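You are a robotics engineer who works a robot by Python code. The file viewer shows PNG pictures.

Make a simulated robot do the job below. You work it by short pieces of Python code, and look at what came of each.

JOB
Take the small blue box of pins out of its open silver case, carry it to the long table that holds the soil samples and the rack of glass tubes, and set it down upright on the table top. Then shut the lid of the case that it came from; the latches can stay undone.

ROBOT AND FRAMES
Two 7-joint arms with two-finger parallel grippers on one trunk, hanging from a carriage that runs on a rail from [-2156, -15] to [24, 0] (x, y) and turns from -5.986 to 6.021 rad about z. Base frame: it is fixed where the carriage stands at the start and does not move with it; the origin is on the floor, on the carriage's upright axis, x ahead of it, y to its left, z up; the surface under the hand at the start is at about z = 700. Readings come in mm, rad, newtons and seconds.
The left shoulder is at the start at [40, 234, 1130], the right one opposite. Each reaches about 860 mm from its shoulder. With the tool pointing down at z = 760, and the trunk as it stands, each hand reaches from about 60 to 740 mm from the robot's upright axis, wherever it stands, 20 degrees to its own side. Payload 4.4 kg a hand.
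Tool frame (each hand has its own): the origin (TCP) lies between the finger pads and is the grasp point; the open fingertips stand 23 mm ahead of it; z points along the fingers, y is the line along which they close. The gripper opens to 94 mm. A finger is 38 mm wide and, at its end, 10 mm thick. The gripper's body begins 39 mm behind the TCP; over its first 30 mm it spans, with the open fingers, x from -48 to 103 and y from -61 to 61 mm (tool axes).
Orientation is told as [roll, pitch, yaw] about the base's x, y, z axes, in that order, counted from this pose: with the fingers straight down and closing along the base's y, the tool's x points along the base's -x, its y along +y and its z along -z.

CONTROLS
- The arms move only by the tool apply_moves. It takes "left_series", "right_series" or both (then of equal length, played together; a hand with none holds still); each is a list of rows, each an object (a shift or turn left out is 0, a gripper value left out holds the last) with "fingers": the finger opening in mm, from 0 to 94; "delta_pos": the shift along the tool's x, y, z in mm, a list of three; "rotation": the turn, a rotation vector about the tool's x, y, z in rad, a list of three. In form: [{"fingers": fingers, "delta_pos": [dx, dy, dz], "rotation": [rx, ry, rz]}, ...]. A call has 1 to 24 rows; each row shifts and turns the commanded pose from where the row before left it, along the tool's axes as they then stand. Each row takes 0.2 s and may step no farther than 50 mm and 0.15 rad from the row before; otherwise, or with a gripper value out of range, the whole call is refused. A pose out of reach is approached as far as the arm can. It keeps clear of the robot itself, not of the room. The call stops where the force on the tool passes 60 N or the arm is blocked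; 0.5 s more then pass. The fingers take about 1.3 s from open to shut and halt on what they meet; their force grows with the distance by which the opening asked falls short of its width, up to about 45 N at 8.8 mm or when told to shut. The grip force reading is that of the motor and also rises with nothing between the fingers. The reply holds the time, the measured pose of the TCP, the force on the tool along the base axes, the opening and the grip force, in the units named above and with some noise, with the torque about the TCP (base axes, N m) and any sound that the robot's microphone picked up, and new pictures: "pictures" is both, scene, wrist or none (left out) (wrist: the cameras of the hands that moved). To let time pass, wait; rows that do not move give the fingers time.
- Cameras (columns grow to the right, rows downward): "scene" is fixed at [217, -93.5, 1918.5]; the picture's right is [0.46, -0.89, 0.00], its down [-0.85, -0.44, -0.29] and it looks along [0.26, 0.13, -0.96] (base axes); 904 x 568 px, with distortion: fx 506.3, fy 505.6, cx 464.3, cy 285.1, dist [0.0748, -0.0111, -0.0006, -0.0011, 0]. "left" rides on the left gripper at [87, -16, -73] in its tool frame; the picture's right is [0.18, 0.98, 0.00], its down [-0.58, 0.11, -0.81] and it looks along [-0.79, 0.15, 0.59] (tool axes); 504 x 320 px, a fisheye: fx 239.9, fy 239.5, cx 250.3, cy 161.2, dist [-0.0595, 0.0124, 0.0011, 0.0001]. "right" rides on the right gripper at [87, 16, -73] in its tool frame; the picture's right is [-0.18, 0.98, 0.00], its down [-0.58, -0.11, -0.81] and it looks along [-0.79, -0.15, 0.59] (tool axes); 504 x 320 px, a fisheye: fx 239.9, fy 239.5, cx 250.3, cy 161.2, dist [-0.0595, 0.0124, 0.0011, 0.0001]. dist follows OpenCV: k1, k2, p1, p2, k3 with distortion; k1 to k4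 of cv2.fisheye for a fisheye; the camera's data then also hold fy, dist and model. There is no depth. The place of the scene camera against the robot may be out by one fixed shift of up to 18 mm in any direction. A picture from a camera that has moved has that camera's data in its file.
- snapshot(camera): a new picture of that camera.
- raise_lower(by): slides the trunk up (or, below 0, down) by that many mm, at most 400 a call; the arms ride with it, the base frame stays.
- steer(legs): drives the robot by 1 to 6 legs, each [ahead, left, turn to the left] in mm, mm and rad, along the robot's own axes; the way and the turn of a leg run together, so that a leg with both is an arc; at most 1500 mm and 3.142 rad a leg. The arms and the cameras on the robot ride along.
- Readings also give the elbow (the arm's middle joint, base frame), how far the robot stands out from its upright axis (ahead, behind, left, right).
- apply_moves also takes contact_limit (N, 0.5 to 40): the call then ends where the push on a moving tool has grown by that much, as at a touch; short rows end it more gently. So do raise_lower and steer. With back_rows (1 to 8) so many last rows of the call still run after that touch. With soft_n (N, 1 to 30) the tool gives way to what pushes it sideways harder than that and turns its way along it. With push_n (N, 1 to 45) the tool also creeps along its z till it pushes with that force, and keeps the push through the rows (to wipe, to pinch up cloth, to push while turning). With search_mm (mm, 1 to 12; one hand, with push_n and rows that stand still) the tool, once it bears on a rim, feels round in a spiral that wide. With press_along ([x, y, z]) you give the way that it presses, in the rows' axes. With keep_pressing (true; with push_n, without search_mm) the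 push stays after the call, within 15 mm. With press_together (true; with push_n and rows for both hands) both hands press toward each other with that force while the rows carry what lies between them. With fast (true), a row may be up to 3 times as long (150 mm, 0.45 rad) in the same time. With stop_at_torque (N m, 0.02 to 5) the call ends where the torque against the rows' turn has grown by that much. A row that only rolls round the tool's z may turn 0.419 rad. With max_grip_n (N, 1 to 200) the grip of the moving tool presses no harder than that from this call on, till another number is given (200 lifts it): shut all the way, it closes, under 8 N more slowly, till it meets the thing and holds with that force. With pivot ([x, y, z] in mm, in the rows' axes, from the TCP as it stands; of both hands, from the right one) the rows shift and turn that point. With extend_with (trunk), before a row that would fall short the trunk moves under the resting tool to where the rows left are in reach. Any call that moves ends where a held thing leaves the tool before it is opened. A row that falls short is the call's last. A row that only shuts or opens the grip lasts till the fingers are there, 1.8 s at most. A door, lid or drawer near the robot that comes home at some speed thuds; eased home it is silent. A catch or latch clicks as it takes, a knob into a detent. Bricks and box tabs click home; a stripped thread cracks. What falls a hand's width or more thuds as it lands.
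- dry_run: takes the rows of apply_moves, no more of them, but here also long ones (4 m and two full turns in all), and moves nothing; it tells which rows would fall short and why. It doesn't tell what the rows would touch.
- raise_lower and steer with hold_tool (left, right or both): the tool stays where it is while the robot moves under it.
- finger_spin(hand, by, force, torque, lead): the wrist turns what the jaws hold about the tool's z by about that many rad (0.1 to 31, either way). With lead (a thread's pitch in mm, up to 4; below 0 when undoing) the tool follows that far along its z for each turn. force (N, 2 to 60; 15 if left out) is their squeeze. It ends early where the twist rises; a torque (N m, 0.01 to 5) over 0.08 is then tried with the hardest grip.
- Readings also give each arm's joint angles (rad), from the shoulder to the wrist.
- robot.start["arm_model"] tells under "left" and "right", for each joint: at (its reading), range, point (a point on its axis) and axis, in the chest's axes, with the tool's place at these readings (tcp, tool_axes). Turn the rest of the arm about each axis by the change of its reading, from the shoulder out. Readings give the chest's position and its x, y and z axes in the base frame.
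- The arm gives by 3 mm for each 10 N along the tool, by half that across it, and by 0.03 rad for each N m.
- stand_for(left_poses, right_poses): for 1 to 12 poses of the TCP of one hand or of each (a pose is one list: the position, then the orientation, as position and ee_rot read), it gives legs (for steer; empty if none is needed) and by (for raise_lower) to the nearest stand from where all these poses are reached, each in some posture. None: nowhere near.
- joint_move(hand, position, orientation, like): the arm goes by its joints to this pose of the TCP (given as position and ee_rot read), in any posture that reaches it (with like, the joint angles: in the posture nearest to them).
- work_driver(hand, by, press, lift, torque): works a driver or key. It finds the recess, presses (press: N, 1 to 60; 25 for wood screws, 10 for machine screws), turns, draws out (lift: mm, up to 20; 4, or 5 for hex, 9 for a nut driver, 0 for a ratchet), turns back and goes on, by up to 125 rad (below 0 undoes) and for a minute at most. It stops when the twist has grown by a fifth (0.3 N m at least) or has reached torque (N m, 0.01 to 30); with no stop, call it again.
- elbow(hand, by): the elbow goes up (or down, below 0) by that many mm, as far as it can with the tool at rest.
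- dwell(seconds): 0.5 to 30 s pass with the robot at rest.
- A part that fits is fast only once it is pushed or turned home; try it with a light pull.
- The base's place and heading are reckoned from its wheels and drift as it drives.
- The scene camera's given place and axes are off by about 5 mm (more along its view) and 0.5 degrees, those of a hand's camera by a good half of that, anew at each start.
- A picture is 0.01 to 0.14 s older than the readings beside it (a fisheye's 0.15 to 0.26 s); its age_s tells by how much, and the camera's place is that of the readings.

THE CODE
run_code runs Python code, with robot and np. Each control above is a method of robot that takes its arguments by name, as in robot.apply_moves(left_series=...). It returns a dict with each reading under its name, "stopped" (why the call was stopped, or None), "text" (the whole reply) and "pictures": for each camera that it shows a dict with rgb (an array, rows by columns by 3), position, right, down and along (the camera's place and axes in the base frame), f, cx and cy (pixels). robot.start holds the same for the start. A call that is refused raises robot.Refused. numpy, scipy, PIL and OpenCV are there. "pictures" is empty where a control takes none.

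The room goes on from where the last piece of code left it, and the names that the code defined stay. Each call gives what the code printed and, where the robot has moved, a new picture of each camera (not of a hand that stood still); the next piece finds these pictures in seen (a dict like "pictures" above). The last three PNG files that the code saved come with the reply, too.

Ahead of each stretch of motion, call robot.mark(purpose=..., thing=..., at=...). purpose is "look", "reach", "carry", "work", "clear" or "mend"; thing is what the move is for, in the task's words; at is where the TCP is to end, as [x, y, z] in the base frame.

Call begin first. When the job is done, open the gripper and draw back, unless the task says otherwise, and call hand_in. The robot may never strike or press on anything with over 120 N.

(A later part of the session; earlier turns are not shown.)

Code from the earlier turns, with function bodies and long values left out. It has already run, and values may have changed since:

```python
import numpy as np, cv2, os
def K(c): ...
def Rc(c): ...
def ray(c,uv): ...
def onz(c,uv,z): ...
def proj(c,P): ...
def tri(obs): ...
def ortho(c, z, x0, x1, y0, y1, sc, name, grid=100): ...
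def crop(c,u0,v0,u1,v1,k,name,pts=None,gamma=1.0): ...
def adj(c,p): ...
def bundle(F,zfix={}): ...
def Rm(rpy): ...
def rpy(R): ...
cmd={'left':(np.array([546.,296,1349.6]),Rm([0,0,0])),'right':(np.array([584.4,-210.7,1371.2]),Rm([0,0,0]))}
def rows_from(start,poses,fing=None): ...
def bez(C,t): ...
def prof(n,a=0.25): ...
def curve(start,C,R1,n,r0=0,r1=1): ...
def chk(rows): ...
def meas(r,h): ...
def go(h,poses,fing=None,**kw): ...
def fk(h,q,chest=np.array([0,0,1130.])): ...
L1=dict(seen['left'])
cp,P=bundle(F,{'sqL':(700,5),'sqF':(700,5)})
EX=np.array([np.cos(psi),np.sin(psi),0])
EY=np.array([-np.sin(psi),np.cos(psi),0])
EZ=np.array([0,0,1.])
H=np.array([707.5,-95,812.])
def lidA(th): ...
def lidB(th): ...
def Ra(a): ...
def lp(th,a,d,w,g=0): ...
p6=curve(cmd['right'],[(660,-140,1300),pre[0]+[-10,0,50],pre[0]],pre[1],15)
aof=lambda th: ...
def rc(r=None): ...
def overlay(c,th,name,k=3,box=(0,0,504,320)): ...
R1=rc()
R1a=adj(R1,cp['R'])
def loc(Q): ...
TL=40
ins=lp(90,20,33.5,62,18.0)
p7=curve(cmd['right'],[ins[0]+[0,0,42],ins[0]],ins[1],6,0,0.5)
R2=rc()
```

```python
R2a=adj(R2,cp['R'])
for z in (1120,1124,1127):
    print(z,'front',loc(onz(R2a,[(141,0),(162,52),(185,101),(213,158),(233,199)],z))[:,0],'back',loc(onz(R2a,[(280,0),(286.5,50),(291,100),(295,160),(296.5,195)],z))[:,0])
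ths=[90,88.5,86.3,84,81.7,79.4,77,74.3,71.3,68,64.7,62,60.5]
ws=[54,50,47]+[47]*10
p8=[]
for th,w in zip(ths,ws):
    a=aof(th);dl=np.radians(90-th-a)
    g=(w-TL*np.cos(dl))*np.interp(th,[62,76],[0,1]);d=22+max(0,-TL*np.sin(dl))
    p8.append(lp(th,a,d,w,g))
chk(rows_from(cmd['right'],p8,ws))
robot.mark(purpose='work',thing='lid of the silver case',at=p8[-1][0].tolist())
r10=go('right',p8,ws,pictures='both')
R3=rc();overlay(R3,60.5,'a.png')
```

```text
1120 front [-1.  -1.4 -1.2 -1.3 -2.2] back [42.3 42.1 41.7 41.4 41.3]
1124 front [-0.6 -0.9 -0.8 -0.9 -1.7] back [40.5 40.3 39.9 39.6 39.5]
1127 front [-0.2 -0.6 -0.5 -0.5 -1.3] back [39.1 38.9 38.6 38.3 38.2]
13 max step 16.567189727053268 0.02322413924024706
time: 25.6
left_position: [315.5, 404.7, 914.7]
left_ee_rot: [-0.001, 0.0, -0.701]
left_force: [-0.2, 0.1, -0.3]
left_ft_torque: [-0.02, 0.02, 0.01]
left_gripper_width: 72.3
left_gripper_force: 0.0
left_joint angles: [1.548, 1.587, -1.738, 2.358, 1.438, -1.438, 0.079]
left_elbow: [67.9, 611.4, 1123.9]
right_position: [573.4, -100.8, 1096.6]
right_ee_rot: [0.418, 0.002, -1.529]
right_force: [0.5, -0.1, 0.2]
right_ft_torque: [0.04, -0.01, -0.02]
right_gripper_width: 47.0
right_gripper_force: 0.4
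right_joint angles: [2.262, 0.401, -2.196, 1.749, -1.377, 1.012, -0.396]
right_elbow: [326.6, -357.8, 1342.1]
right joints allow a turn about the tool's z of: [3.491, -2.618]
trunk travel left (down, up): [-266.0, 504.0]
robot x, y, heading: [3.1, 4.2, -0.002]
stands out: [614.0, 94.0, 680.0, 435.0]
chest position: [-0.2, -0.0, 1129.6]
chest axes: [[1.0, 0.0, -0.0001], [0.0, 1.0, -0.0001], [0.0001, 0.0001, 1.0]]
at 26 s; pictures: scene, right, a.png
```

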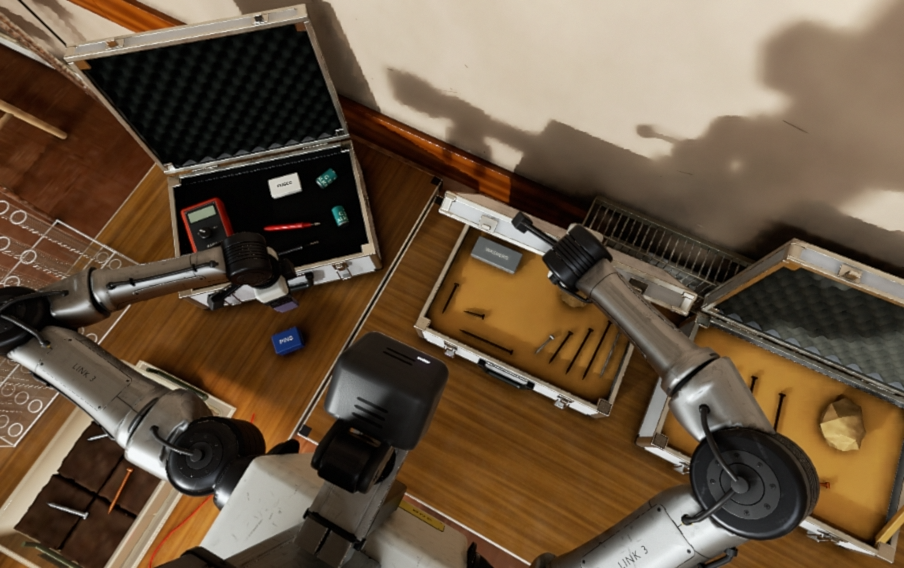

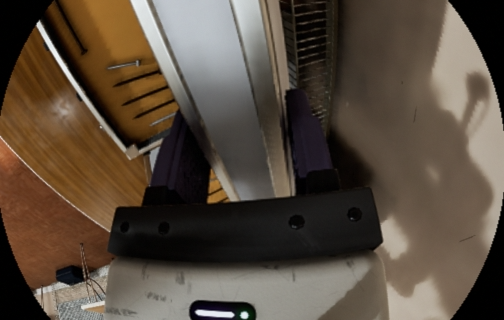

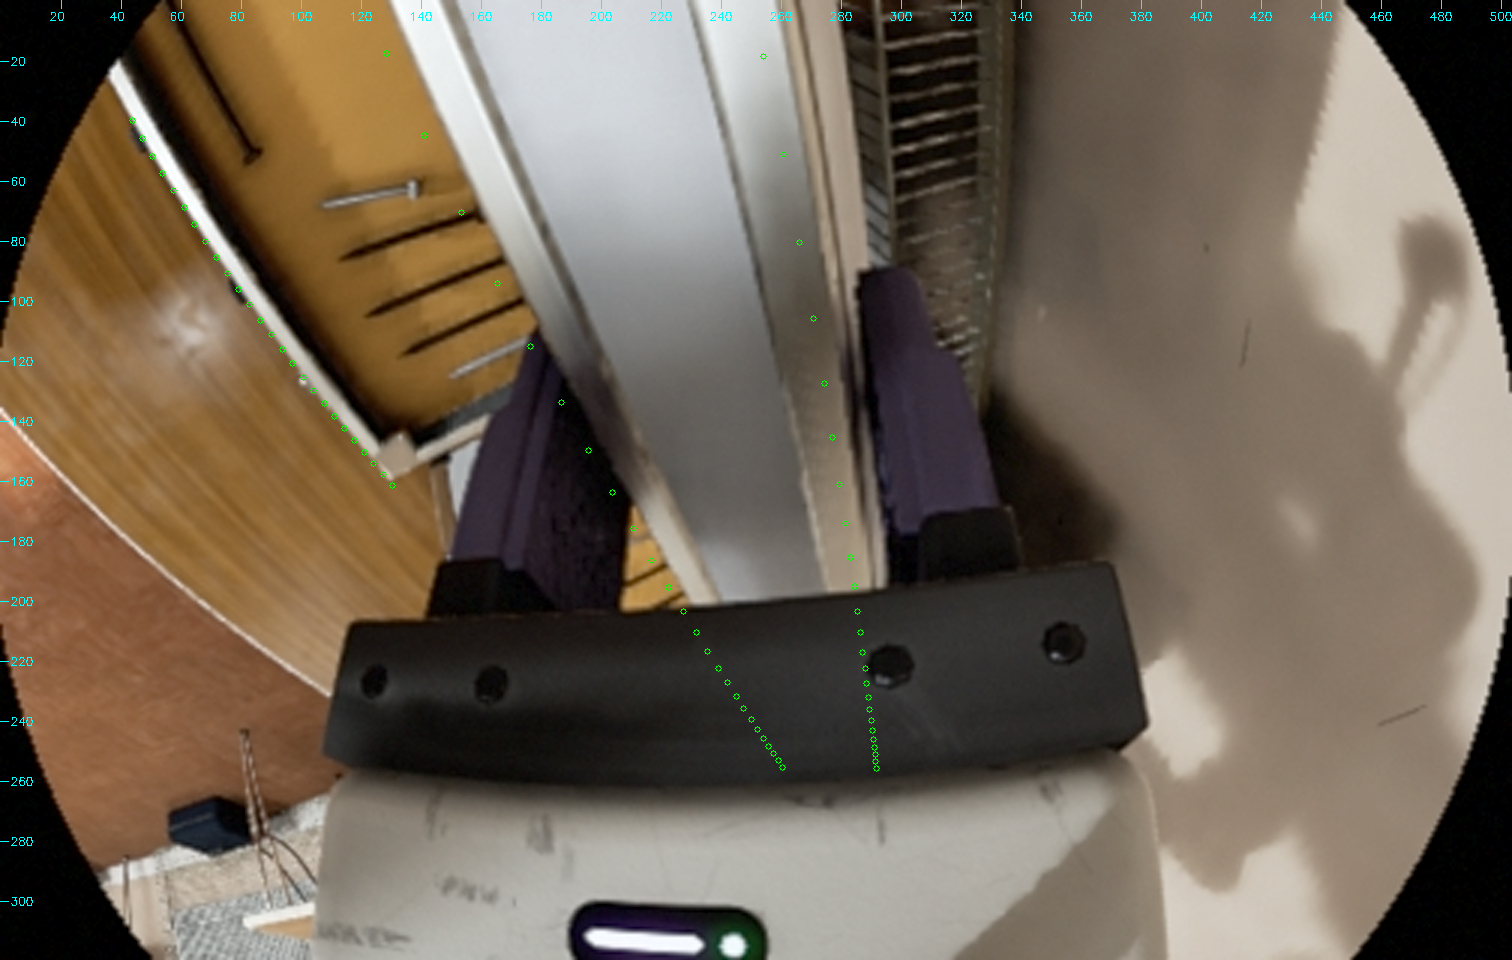

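```python
ths=60.5+(12-60.5)*prof(15,0.2)
p9=[];ws=[]
for th in ths:
    a=aof(th);dl=np.radians(90-th-a);d=np.interp(th,[12,60],[19,22])
    w=max(47,(TL+d*np.sin(dl))/np.cos(dl)+5.5);ws.append(w);p9.append(lp(th,a,d,w))
ws=ws[1:]+ws[-1:];print(np.array(ws))
chk(rows_from(cmd['right'],p9,ws))
robot.mark(purpose='work',thing='lid of the silver case',at=p9[-1][0].tolist())
r11=go('right',p9,ws,pictures='both')
R4=rc();overlay(R4,12,'a.png')
```

```text
[48.6 49.6 50.8 52.1 53.4 54.9 56.4 58.1 59.8 61.7 63.8 65.6 66.8 67.2
 67.2]
15 max step 21.539034597220432 0.028443705887676606
time: 29.0
left_position: [314.7, 404.3, 914.5]
left_ee_rot: [-0.001, 0.001, -0.701]
left_force: [-0.3, 0.5, -0.2]
left_ft_torque: [0.01, -0.01, 0.0]
left_gripper_width: 72.3
left_gripper_force: 0.1
left_joint angles: [1.55, 1.588, -1.737, 2.36, 1.44, -1.44, 0.079]
left_elbow: [62.8, 609.3, 1120.5]
right_position: [418.7, -106.6, 902.5]
right_ee_rot: [0.755, 0.004, -1.527]
right_force: [-2.7, 0.5, -3.1]
right_ft_torque: [-0.04, 0.0, 0.04]
right_gripper_width: 67.0
right_gripper_force: 1.5
right_joint angles: [1.808, 0.468, -2.234, 2.403, -2.574, 1.393, 0.59]
right_elbow: [378.3, -380.7, 1189.5]
right joints allow a turn about the tool's z of: [3.316, -4.014]
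trunk travel left (down, up): [-266.0, 504.0]
robot x, y, heading: [3.1, 4.2, -0.002]
stands out: [467.0, 94.0, 680.0, 459.0]
chest position: [-1.1, -0.0, 1128.5]
chest axes: [[1.0, 0.0, -0.0006], [0.0, 1.0, 0.0001], [0.0006, -0.0001, 1.0]]
at 29 s; pictures: scene, right, a.png
```

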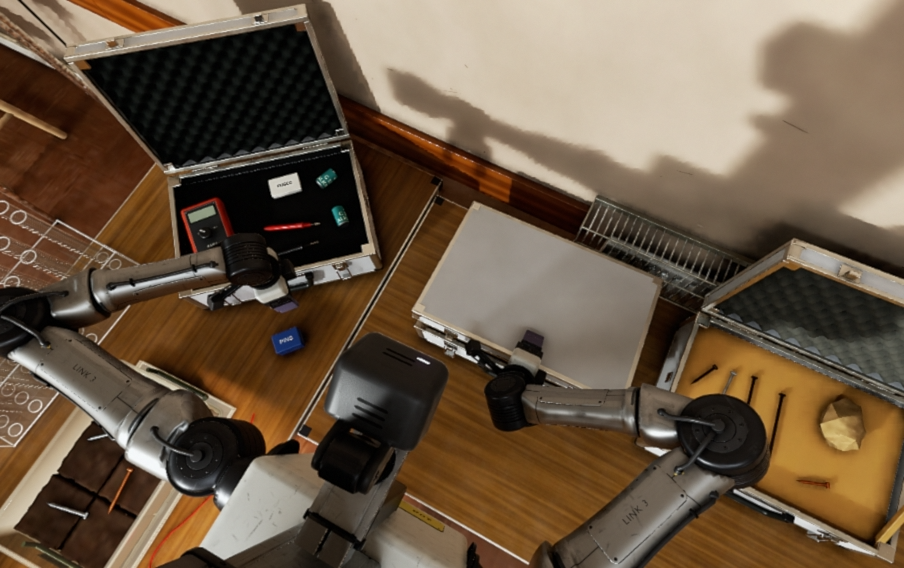

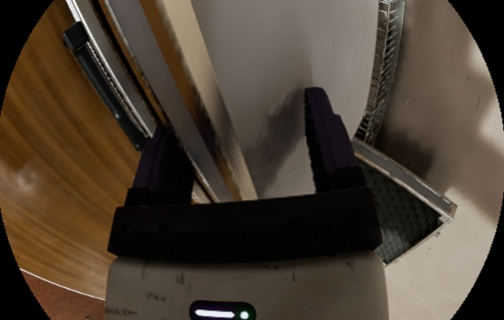

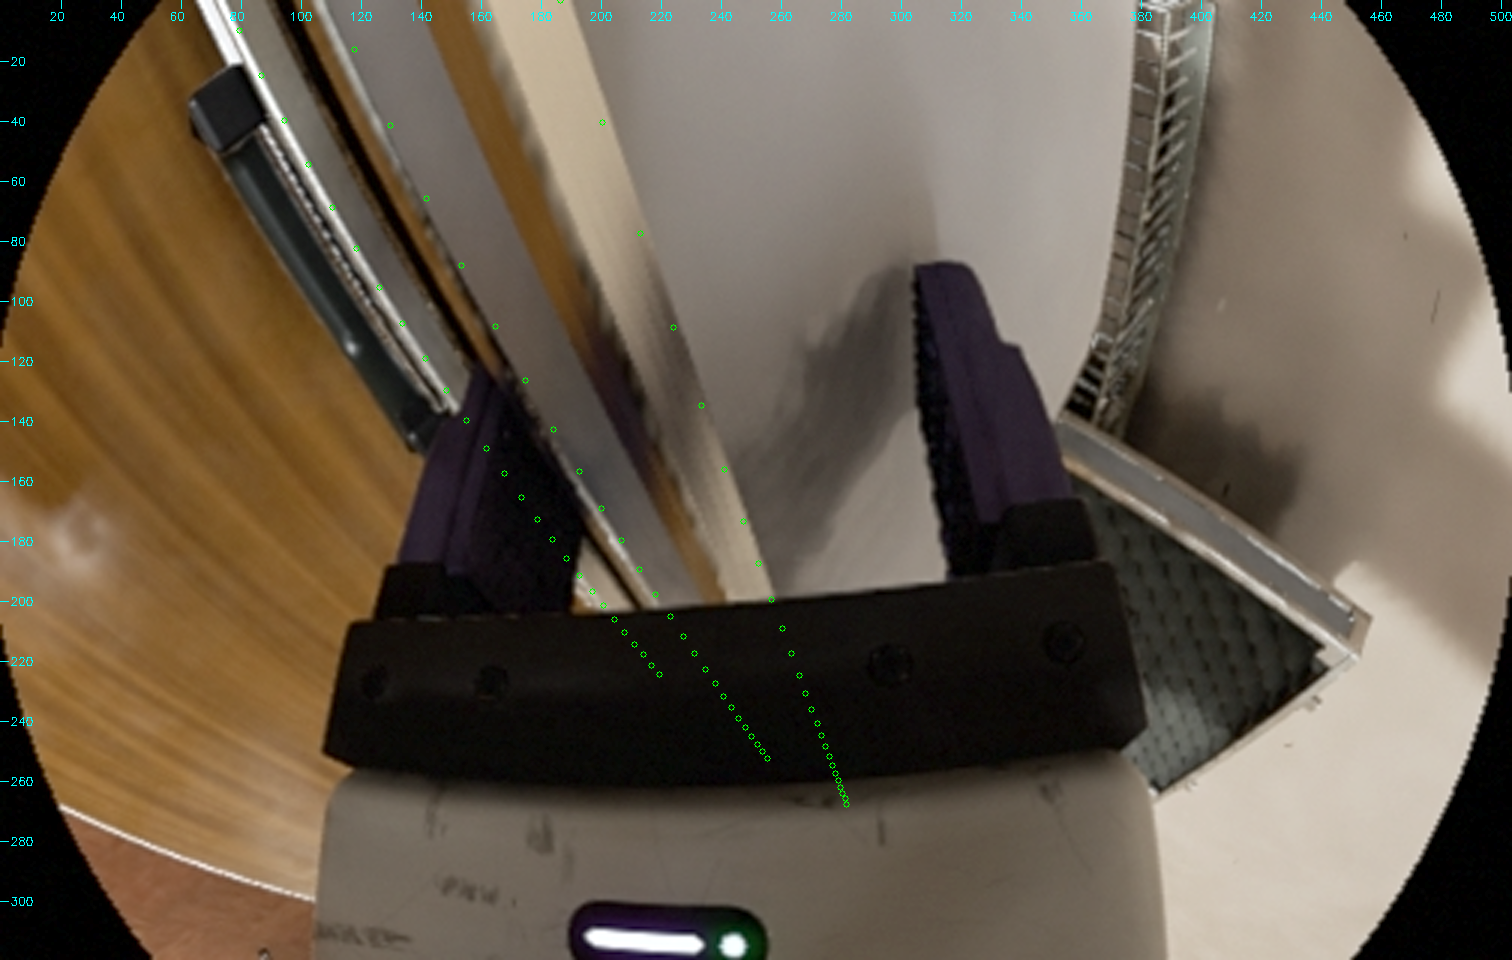

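```python
crop(R4,60,20,240,210,7,'a.png',gamma=0.55)
crop(R3,30,10,160,170,8,'b.png',gamma=1)
def totool(c,r,h='right'):
    p,R=meas(r,h);c2=dict(c);c2['position']=R.T@(c['position']-p)
    for k in ('right','down','along'): c2[k]=R.T@c[k]
    return c2
for c in (R4,adj(R4,cp['R'])):
    ct=totool(c,r11);print(ct['position'],proj(ct,[(19,33.5,23),(19,-33.5,23),(-19,-33.5,23)]).ravel(),proj(ct,[(19,31,23),(19,-31,23),(-19,-31,23)]).ravel())
```

```text
[ 86.4  16.6 -72.5] [310.4  78.7 179.6  99.1 202.7 144.7] [305.4  79.2 183.8  98.1 206.4 144.1]
[ 87.9  18.  -73. ] [306.6  80.9 177.7 101.6 200.8 146.2] [301.7  81.4 181.9 100.6 204.5 145.7]
at 29 s; pictures: a.png, b.png
```

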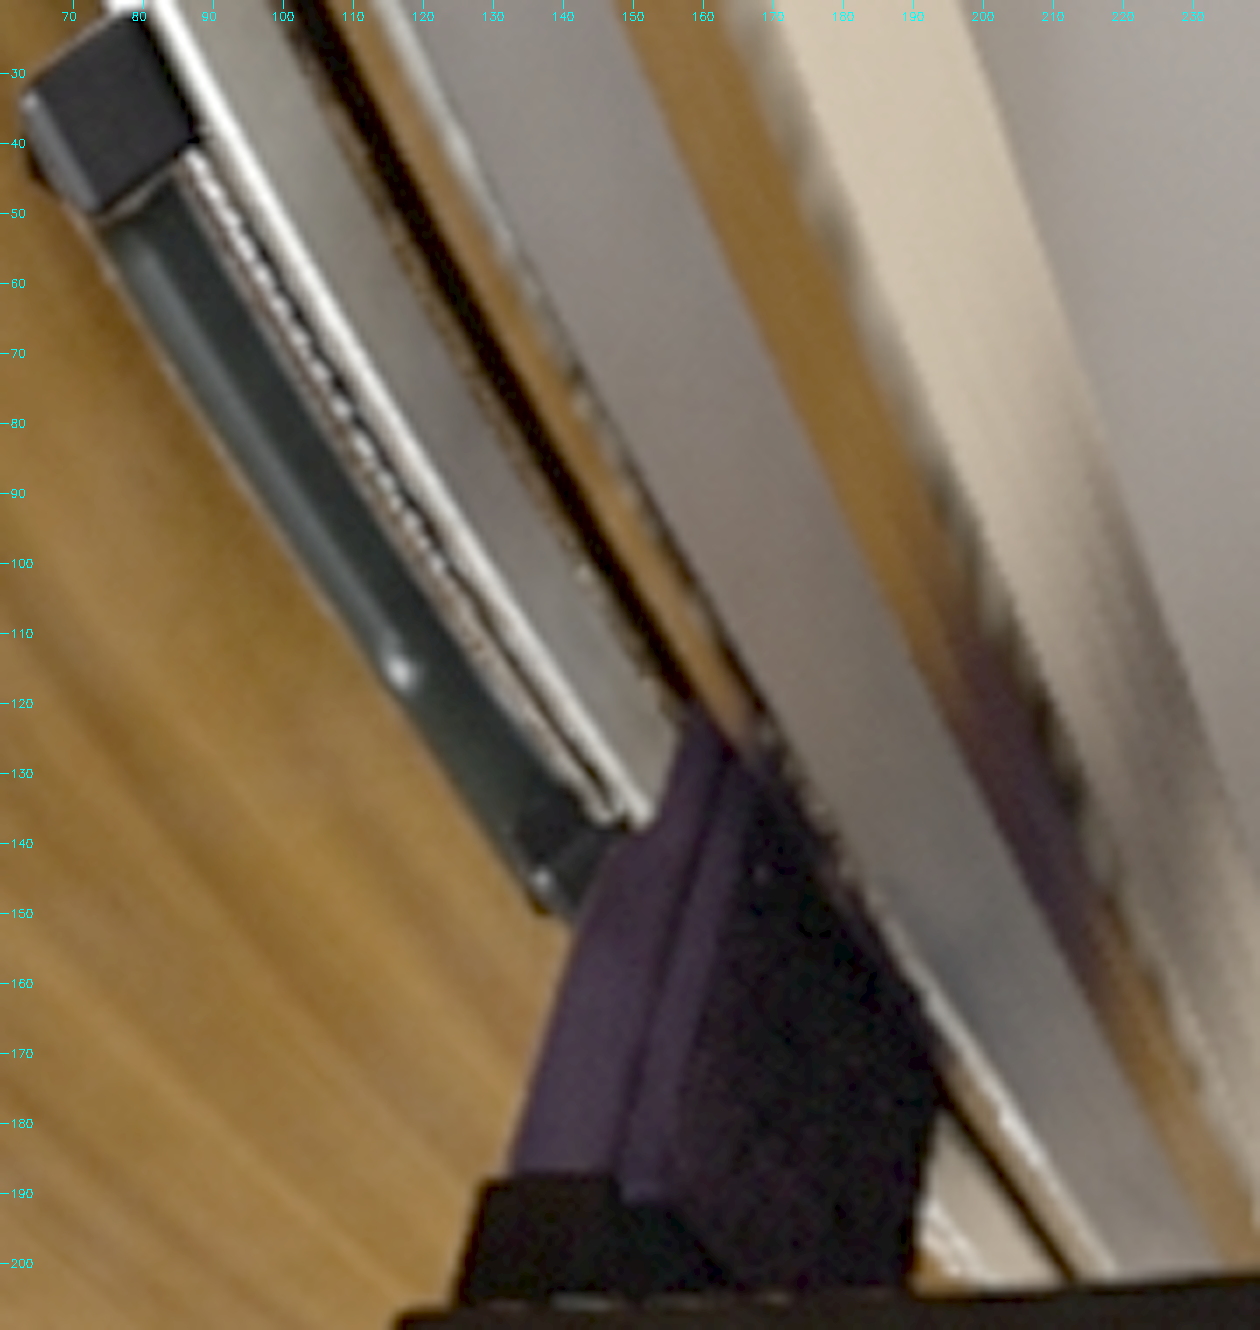

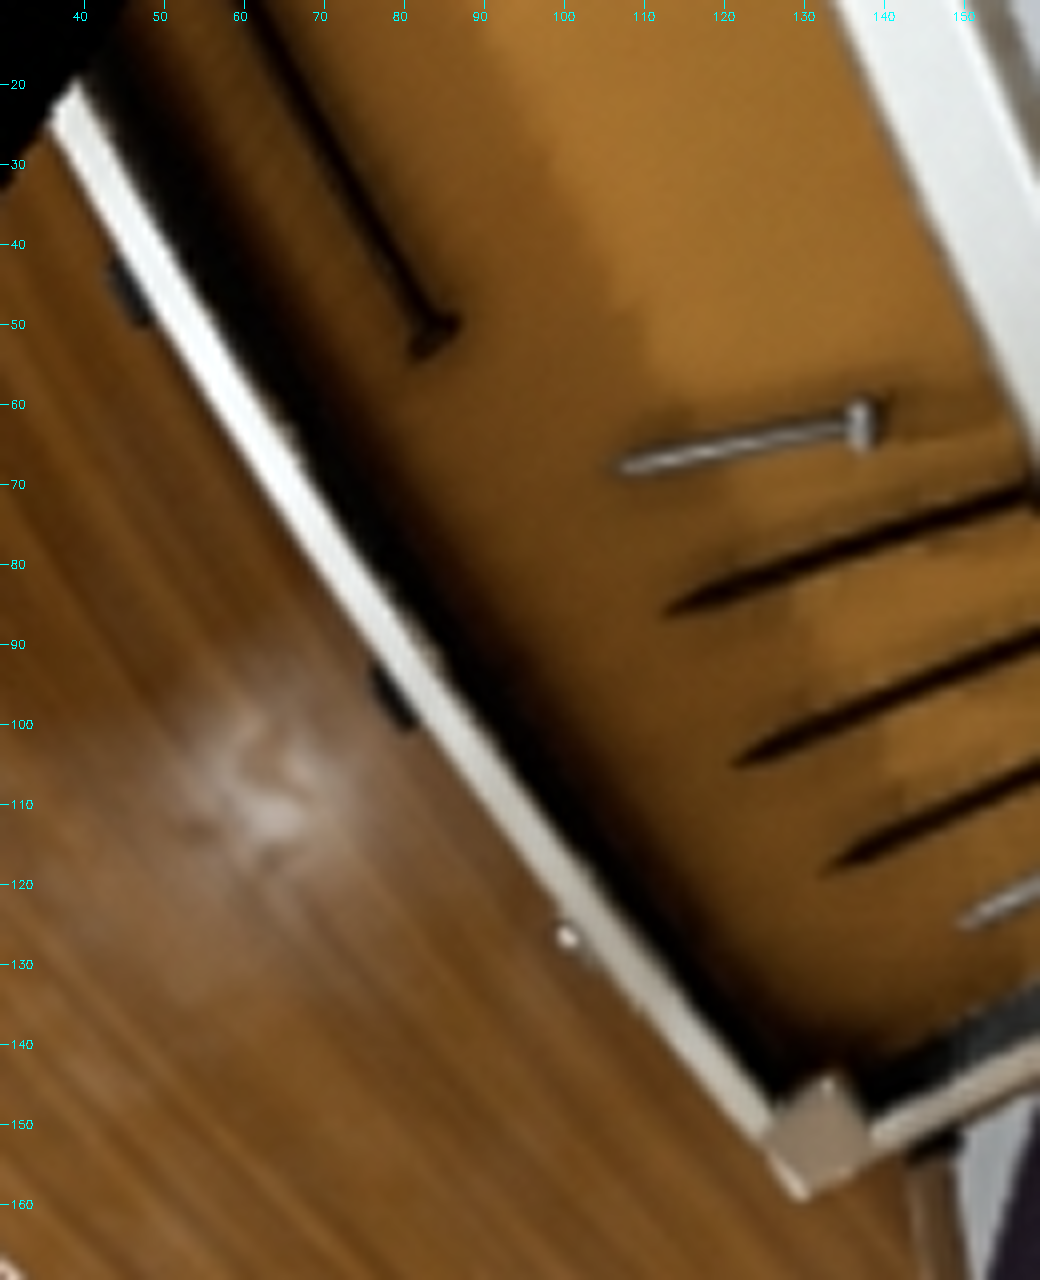

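```python
def bearing_tool(ct,uv):
    d=ray(ct,uv);return np.degrees(np.arctan2(d[:,1],d[:,2]))
np.set_printoptions(precision=2,suppress=True)
for nm,f in (('raw',lambda c:c),('adj',lambda c:adj(c,cp[c['n']]))):
    print(nm)
    ct=totool(f(R4),r11);o=ct['position']
    def aty(uv,y):
        d=ray(ct,uv);return o+d*((y-o[1])/d[:,1])[:,None]
    def atz(uv,z):
        d=ray(ct,uv);return o+d*((z-o[2])/d[:,2])[:,None]
    print('tips w62',atz([(299.5,88.5),(180,108.5),(201,146)],23).ravel(),'w67',atz([(304.5,88.5)],23))
    print('A on pad',aty([(113,20),(130,56),(147,89),(194,173),(213,202)],-33.5)[:,2])
    for z in (808,812,816):
        print(z,'R4',loc(onz(f(R4),[(82,20),(95,46),(117,82),(136,112),(151,135)],z))[:,0],
          'R3',loc(onz(f(R3),[(37,28),(56,61),(73,87),(95,117),(120,146.5)],z))[:,0],
          'L1',loc(onz(f(L1),[(47,10),(54,60),(68,115)],z))[:,0])
print(loc(R4['position']),loc(meas(r11,'right')[0]),loc(cmd['right'][0]))
```

```text
raw
tips w62 [ 13.59  27.77  23.    12.71 -35.82  23.   -20.04 -35.01  23.  ] w67 [[13.27 30.3  23.  ]]
A on pad [ 2.23  1.74  1.28 -1.9  -2.92]
808 R4 [-317.92 -318.21 -317.36 -317.15 -317.33] R3 [-320.07 -320.15 -319.87 -319.05 -316.31] L1 [-323.6  -323.79 -324.25]
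812 R4 [-318.15 -318.43 -317.6  -317.39 -317.57] R3 [-318.16 -318.24 -317.96 -317.15 -314.44] L1 [-319.68 -319.86 -320.31]
816 R4 [-318.37 -318.65 -317.84 -317.64 -317.82] R3 [-316.25 -316.32 -316.05 -315.25 -312.58] L1 [-315.75 -315.93 -316.37]
adj
tips w62 [ 14.68  29.68  23.    14.03 -34.15  23.   -18.82 -33.33  23.  ] w67 [[14.35 32.23 23.  ]]
A on pad [ 4.5   3.99  3.53  0.25 -0.8 ]
808 R4 [-316.48 -316.76 -315.89 -315.67 -315.85] R3 [-317.46 -317.51 -317.2  -316.36 -313.59] L1 [-319.17 -319.3  -319.69]
812 R4 [-316.72 -317.   -316.15 -315.93 -316.11] R3 [-315.57 -315.62 -315.32 -314.48 -311.75] L1 [-315.26 -315.39 -315.77]
816 R4 [-316.97 -317.24 -316.41 -316.2  -316.37] R3 [-313.68 -313.73 -313.44 -312.61 -309.91] L1 [-311.35 -311.48 -311.85]
[[-326.91   85.99  155.  ]] [[-289.03   -0.     90.5 ]] [[-286.93    0.     91.59]]
at 29 s; pictures: none, as the robot has not moved
```

```python
p10=[];ws=[]
for th,a,w in [(11,43.7,70),(9.2,44.2,74),(7.2,44.7,78),(5.4,45,80)]:
    p10.append(lp(th,a,18.5,w-1.5 if w<80 else w));ws.append(w)
E=lidA(0);R45=Ra(45)
def wedge(sv,w=80,c=0.0): return E+(sv+w/2)*R45[:,1]-(23+c)*R45[:,2],R45
for sv in (15.5,11.5,8,5,2.5,0.5,-1.5,-4,-7): p10.append(wedge(sv));ws.append(80)
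print(loc(np.array([q for q,_ in p10])))
rw=rows_from(cmd['right'],p10,ws);chk(rw)
t=robot.dry_run(right_series=rw)['text'];print(t)
if t.startswith('every'):
    robot.mark(purpose='work',thing='lid of the silver case',at=p10[-1][0].tolist())
    r12=go('right',p10,ws,pictures='both')
    R5=rc();overlay(R5,0,'a.png')
    L4=dict(robot.snapshot(camera='left')['pictures']['left']);L4['n']='L';crop(L4,20,130,160,260,9,'b.png',gamma=0.8)
```

```text
[[-288.05    0.     87.12]
 [-288.59   -0.     78.94]
 [-288.99    0.     69.65]
 [-289.      0.     61.16]
 [-292.52   -0.     55.51]
 [-295.35   -0.     52.68]
 [-297.82   -0.     50.2 ]
 [-299.94   -0.     48.08]
 [-301.71   -0.     46.32]
 [-303.13   -0.     44.9 ]
 [-304.54   -0.     43.49]
 [-306.31   -0.     41.72]
 [-308.43   -0.     39.6 ]]
13 max step 9.30331269797886 0.008726646259971785
every row is in reach
time: 32.0
left_position: [320.5, 403.0, 915.2]
left_ee_rot: [0.001, -0.004, -0.7]
left_force: [0.1, -0.2, -0.1]
left_ft_torque: [0.0, 0.01, -0.01]
left_gripper_width: 72.3
left_gripper_force: 0.1
left_joint angles: [1.548, 1.587, -1.74, 2.358, 1.436, -1.436, 0.079]
left_elbow: [62.9, 611.3, 1123.7]
right_position: [412.7, -107.5, 868.6]
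right_ee_rot: [0.823, 0.001, -1.53]
right_force: [17.1, -1.1, 45.3]
right_ft_torque: [-0.27, -0.25, 0.17]
right_gripper_width: 75.1
right_gripper_force: 0.0
right_joint angles: [1.689, 0.429, -2.292, 2.398, -2.749, 1.499, 0.667]
right_elbow: [388.7, -370.2, 1149.9]
right joints allow a turn about the tool's z of: [2.793, -4.014]
trunk travel left (down, up): [-266.0, 504.0]
robot x, y, heading: [3.2, 4.2, -0.002]
stands out: [469.0, 94.0, 679.0, 448.0]
chest position: [5.5, -1.3, 1129.7]
chest axes: [[1.0, 0.0001, 0.0048], [0.0, 1.0, -0.0007], [-0.0048, 0.0007, 1.0]]
at 32 s; pictures: scene, right, left, a.png, b.png
```

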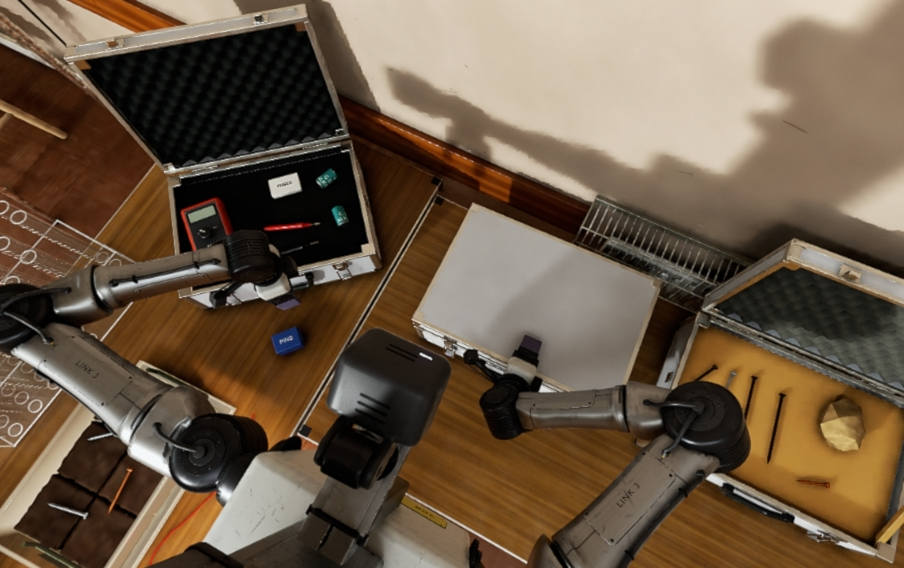

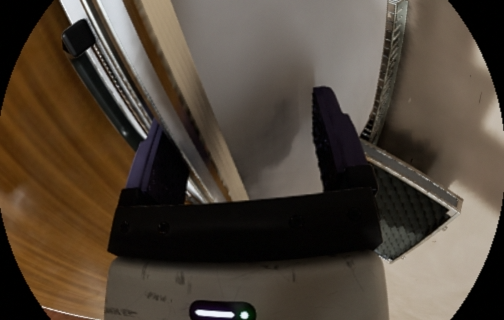

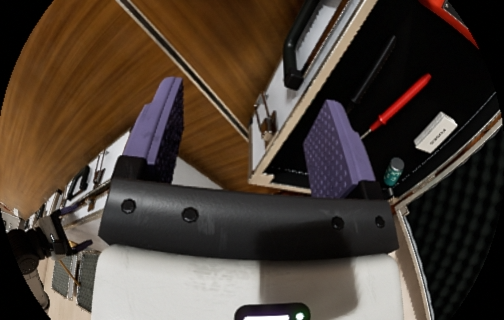

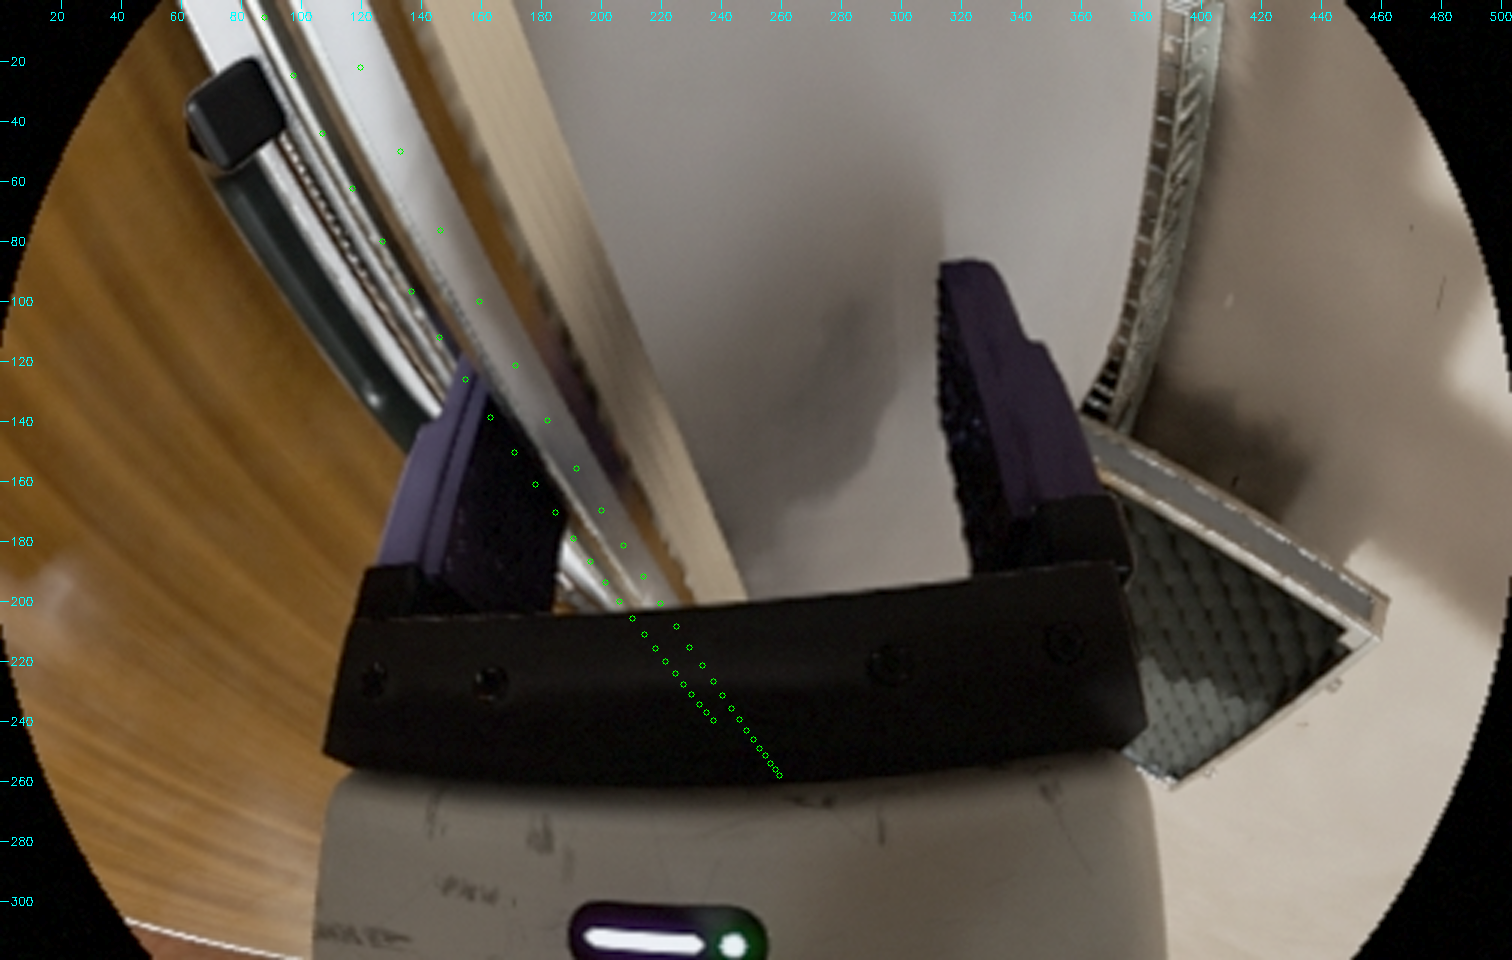

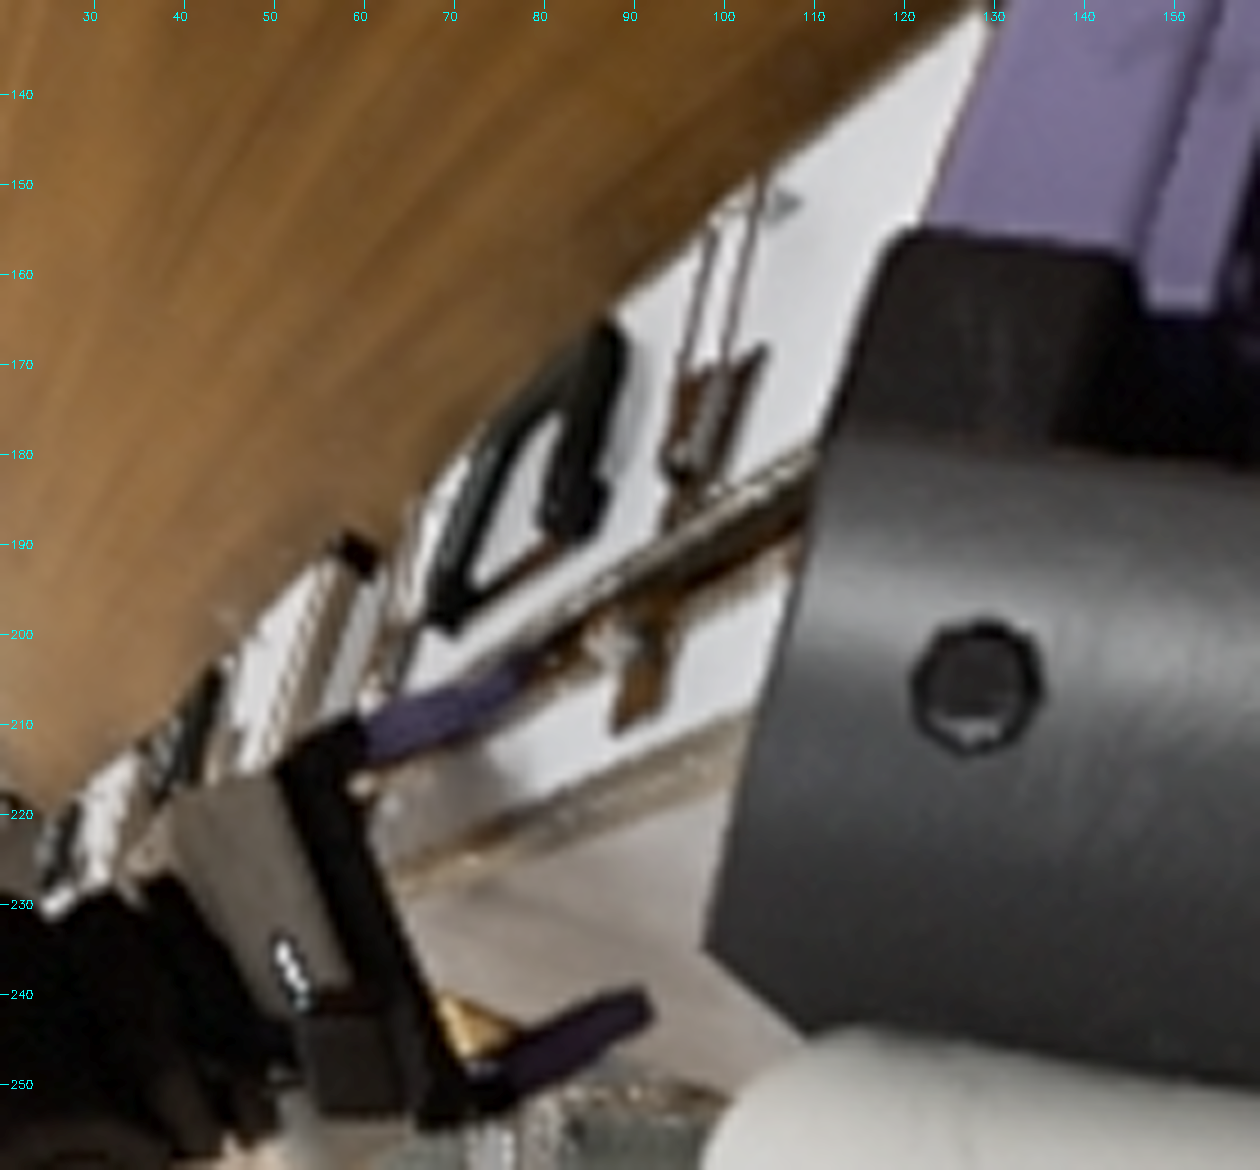

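```python
p11=[wedge(3,c=0.5),wedge(13,c=1),wedge(19.5,c=2),wedge(18.5,c=4.5),wedge(17,c=6)]
robot.mark(purpose='mend',thing='lid of the silver case',at=p11[-1][0].tolist())
r13=go('right',p11,80,pictures='both')
def tipinfo(r):
    p,R=meas(r,'right');t=p+23*R[:,2]-r['right_gripper_width']/2*R[:,1];print('tip inner',loc(t)-loc(E),'outer',loc(t-10*R[:,1])-loc(E))
tipinfo(r12);tipinfo(r13)
R6=rc();crop(R6,60,20,240,210,7,'a.png',gamma=0.6)
L5=dict(robot.snapshot(camera='left')['pictures']['left']);L5['n']='L';crop(L5,20,130,160,260,9,'b.png',gamma=0.8)
```

```text
time: 33.3
left_position: [315.0, 405.3, 914.6]
left_ee_rot: [-0.001, -0.002, -0.702]
left_force: [0.4, -0.4, -0.9]
left_ft_torque: [0.0, 0.01, -0.01]
left_gripper_width: 72.3
left_gripper_force: 0.0
left_joint angles: [1.55, 1.588, -1.737, 2.36, 1.44, -1.44, 0.079]
left_elbow: [64.6, 609.5, 1124.0]
right_position: [411.0, -106.3, 872.8]
right_ee_rot: [0.788, -0.003, -1.532]
right_force: [-1.1, 0.8, -2.4]
right_ft_torque: [-0.05, 0.01, 0.03]
right_gripper_width: 80.4
right_gripper_force: 1.6
right_joint angles: [1.716, 0.445, -2.271, 2.391, -2.691, 1.456, 0.634]
right_elbow: [384.7, -374.2, 1158.8]
right joints allow a turn about the tool's z of: [2.967, -4.014]
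trunk travel left (down, up): [-266.0, 504.0]
robot x, y, heading: [3.1, 4.2, -0.002]
stands out: [464.0, 94.0, 680.0, 452.0]
chest position: [0.4, -0.2, 1129.4]
chest axes: [[1.0, 0.0, -0.0002], [0.0, 1.0, 0.0001], [0.0002, -0.0001, 1.0]]
tip inner [[11.76 -0.62 13.43]] outer [[ 4.96 -0.62  6.1 ]]
tip inner [[ 6.74  0.49 16.08]] outer [[-0.31  0.48  8.99]]
at 33 s; pictures: scene, right, left, a.png, b.png
```

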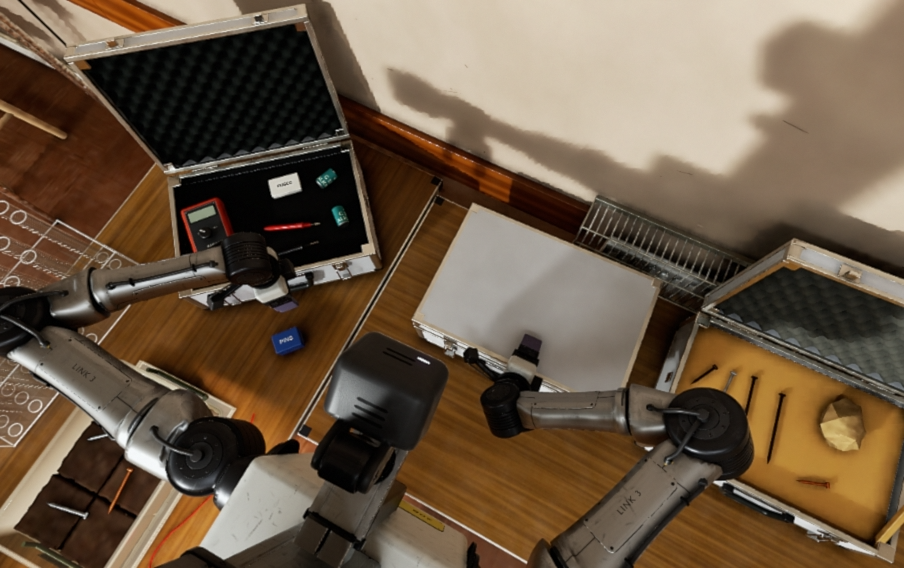

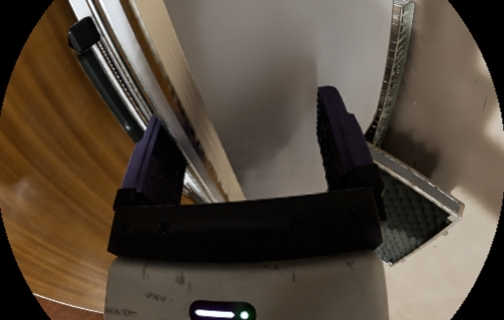

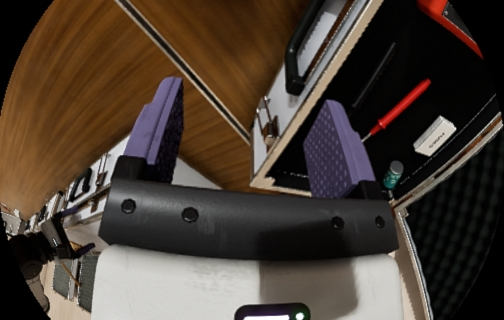

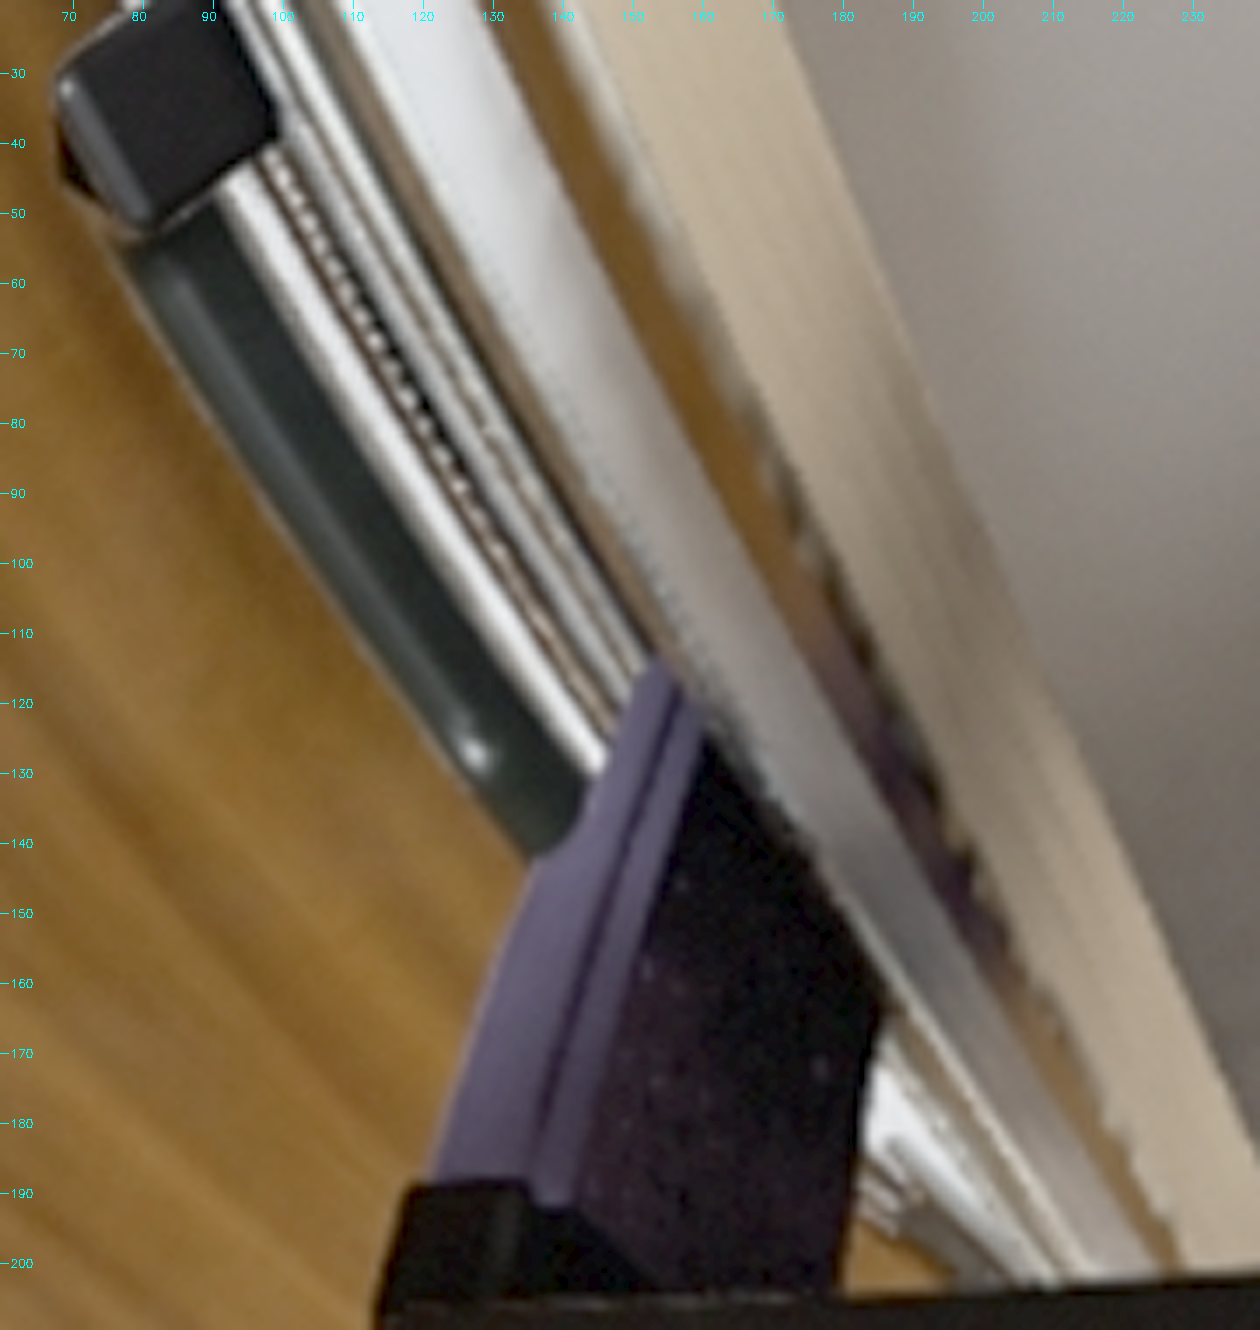

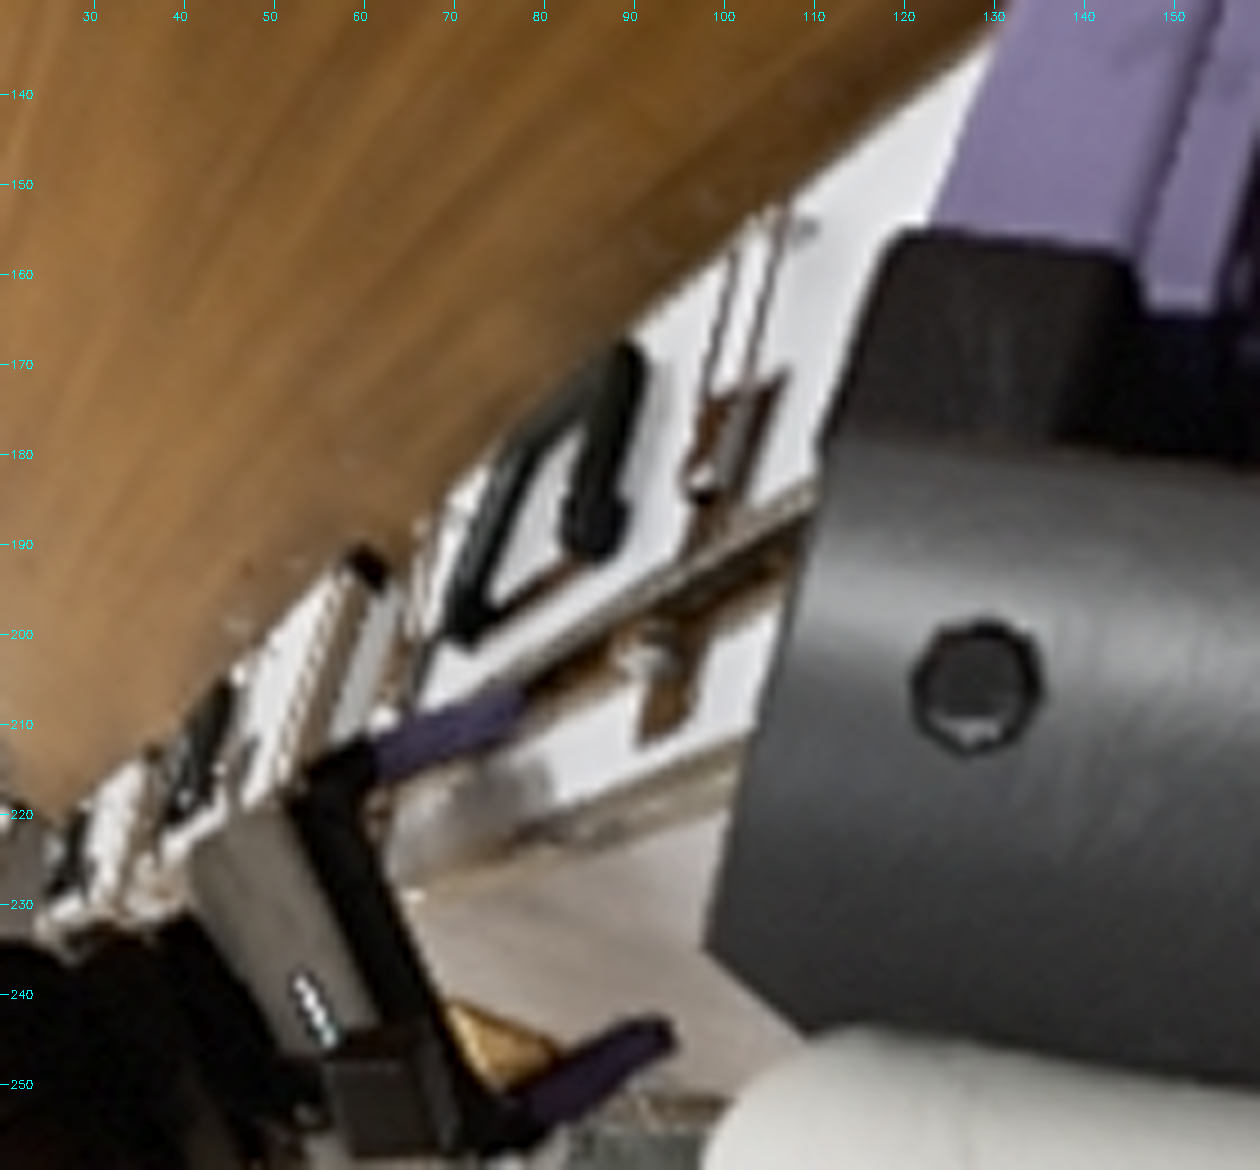

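```python
p12=[wedge(sv,c=5.7) for sv in (14.5,12,9.5,7,4.5,2,-0.5,-3,-6)]
robot.mark(purpose='work',thing='lid of the silver case',at=p12[-1][0].tolist())
r14=go('right',p12,contact_limit=9,pictures='both');tipinfo(r14)
R7=rc();crop(R7,60,20,240,210,7,'a.png',gamma=0.6)
L6=dict(robot.snapshot(camera='left')['pictures']['left']);L6['n']='L';crop(L6,20,130,160,260,9,'b.png',gamma=0.8)
```

```text
time: 35.6
left_position: [313.3, 405.5, 915.0]
left_ee_rot: [-0.001, -0.002, -0.702]
left_force: [-0.1, 0.5, -0.3]
left_ft_torque: [0.02, 0.01, -0.01]
left_gripper_width: 72.3
left_gripper_force: 0.2
left_joint angles: [1.55, 1.588, -1.737, 2.36, 1.44, -1.44, 0.079]
left_elbow: [65.2, 608.0, 1121.3]
right_position: [395.6, -108.6, 855.4]
right_ee_rot: [0.783, 0.0, -1.53]
right_force: [-0.7, 0.6, 0.1]
right_ft_torque: [0.0, -0.01, 0.02]
right_gripper_width: 80.3
right_gripper_force: 0.1
right_joint angles: [1.672, 0.424, -2.302, 2.405, -2.742, 1.497, 0.677]
right_elbow: [390.2, -366.2, 1144.6]
right joints allow a turn about the tool's z of: [2.793, -4.014]
trunk travel left (down, up): [-266.0, 504.0]
robot x, y, heading: [3.1, 4.2, -0.002]
stands out: [466.0, 94.0, 680.0, 445.0]
chest position: [0.6, -0.3, 1129.0]
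chest axes: [[1.0, 0.0, 0.0], [0.0, 1.0, 0.0], [0.0, 0.0, 1.0]]
tip inner [[-8.93 -1.08 -1.22]] outer [[-16.02  -1.08  -8.28]]
at 36 s; pictures: scene, right, a.png, b.png
```

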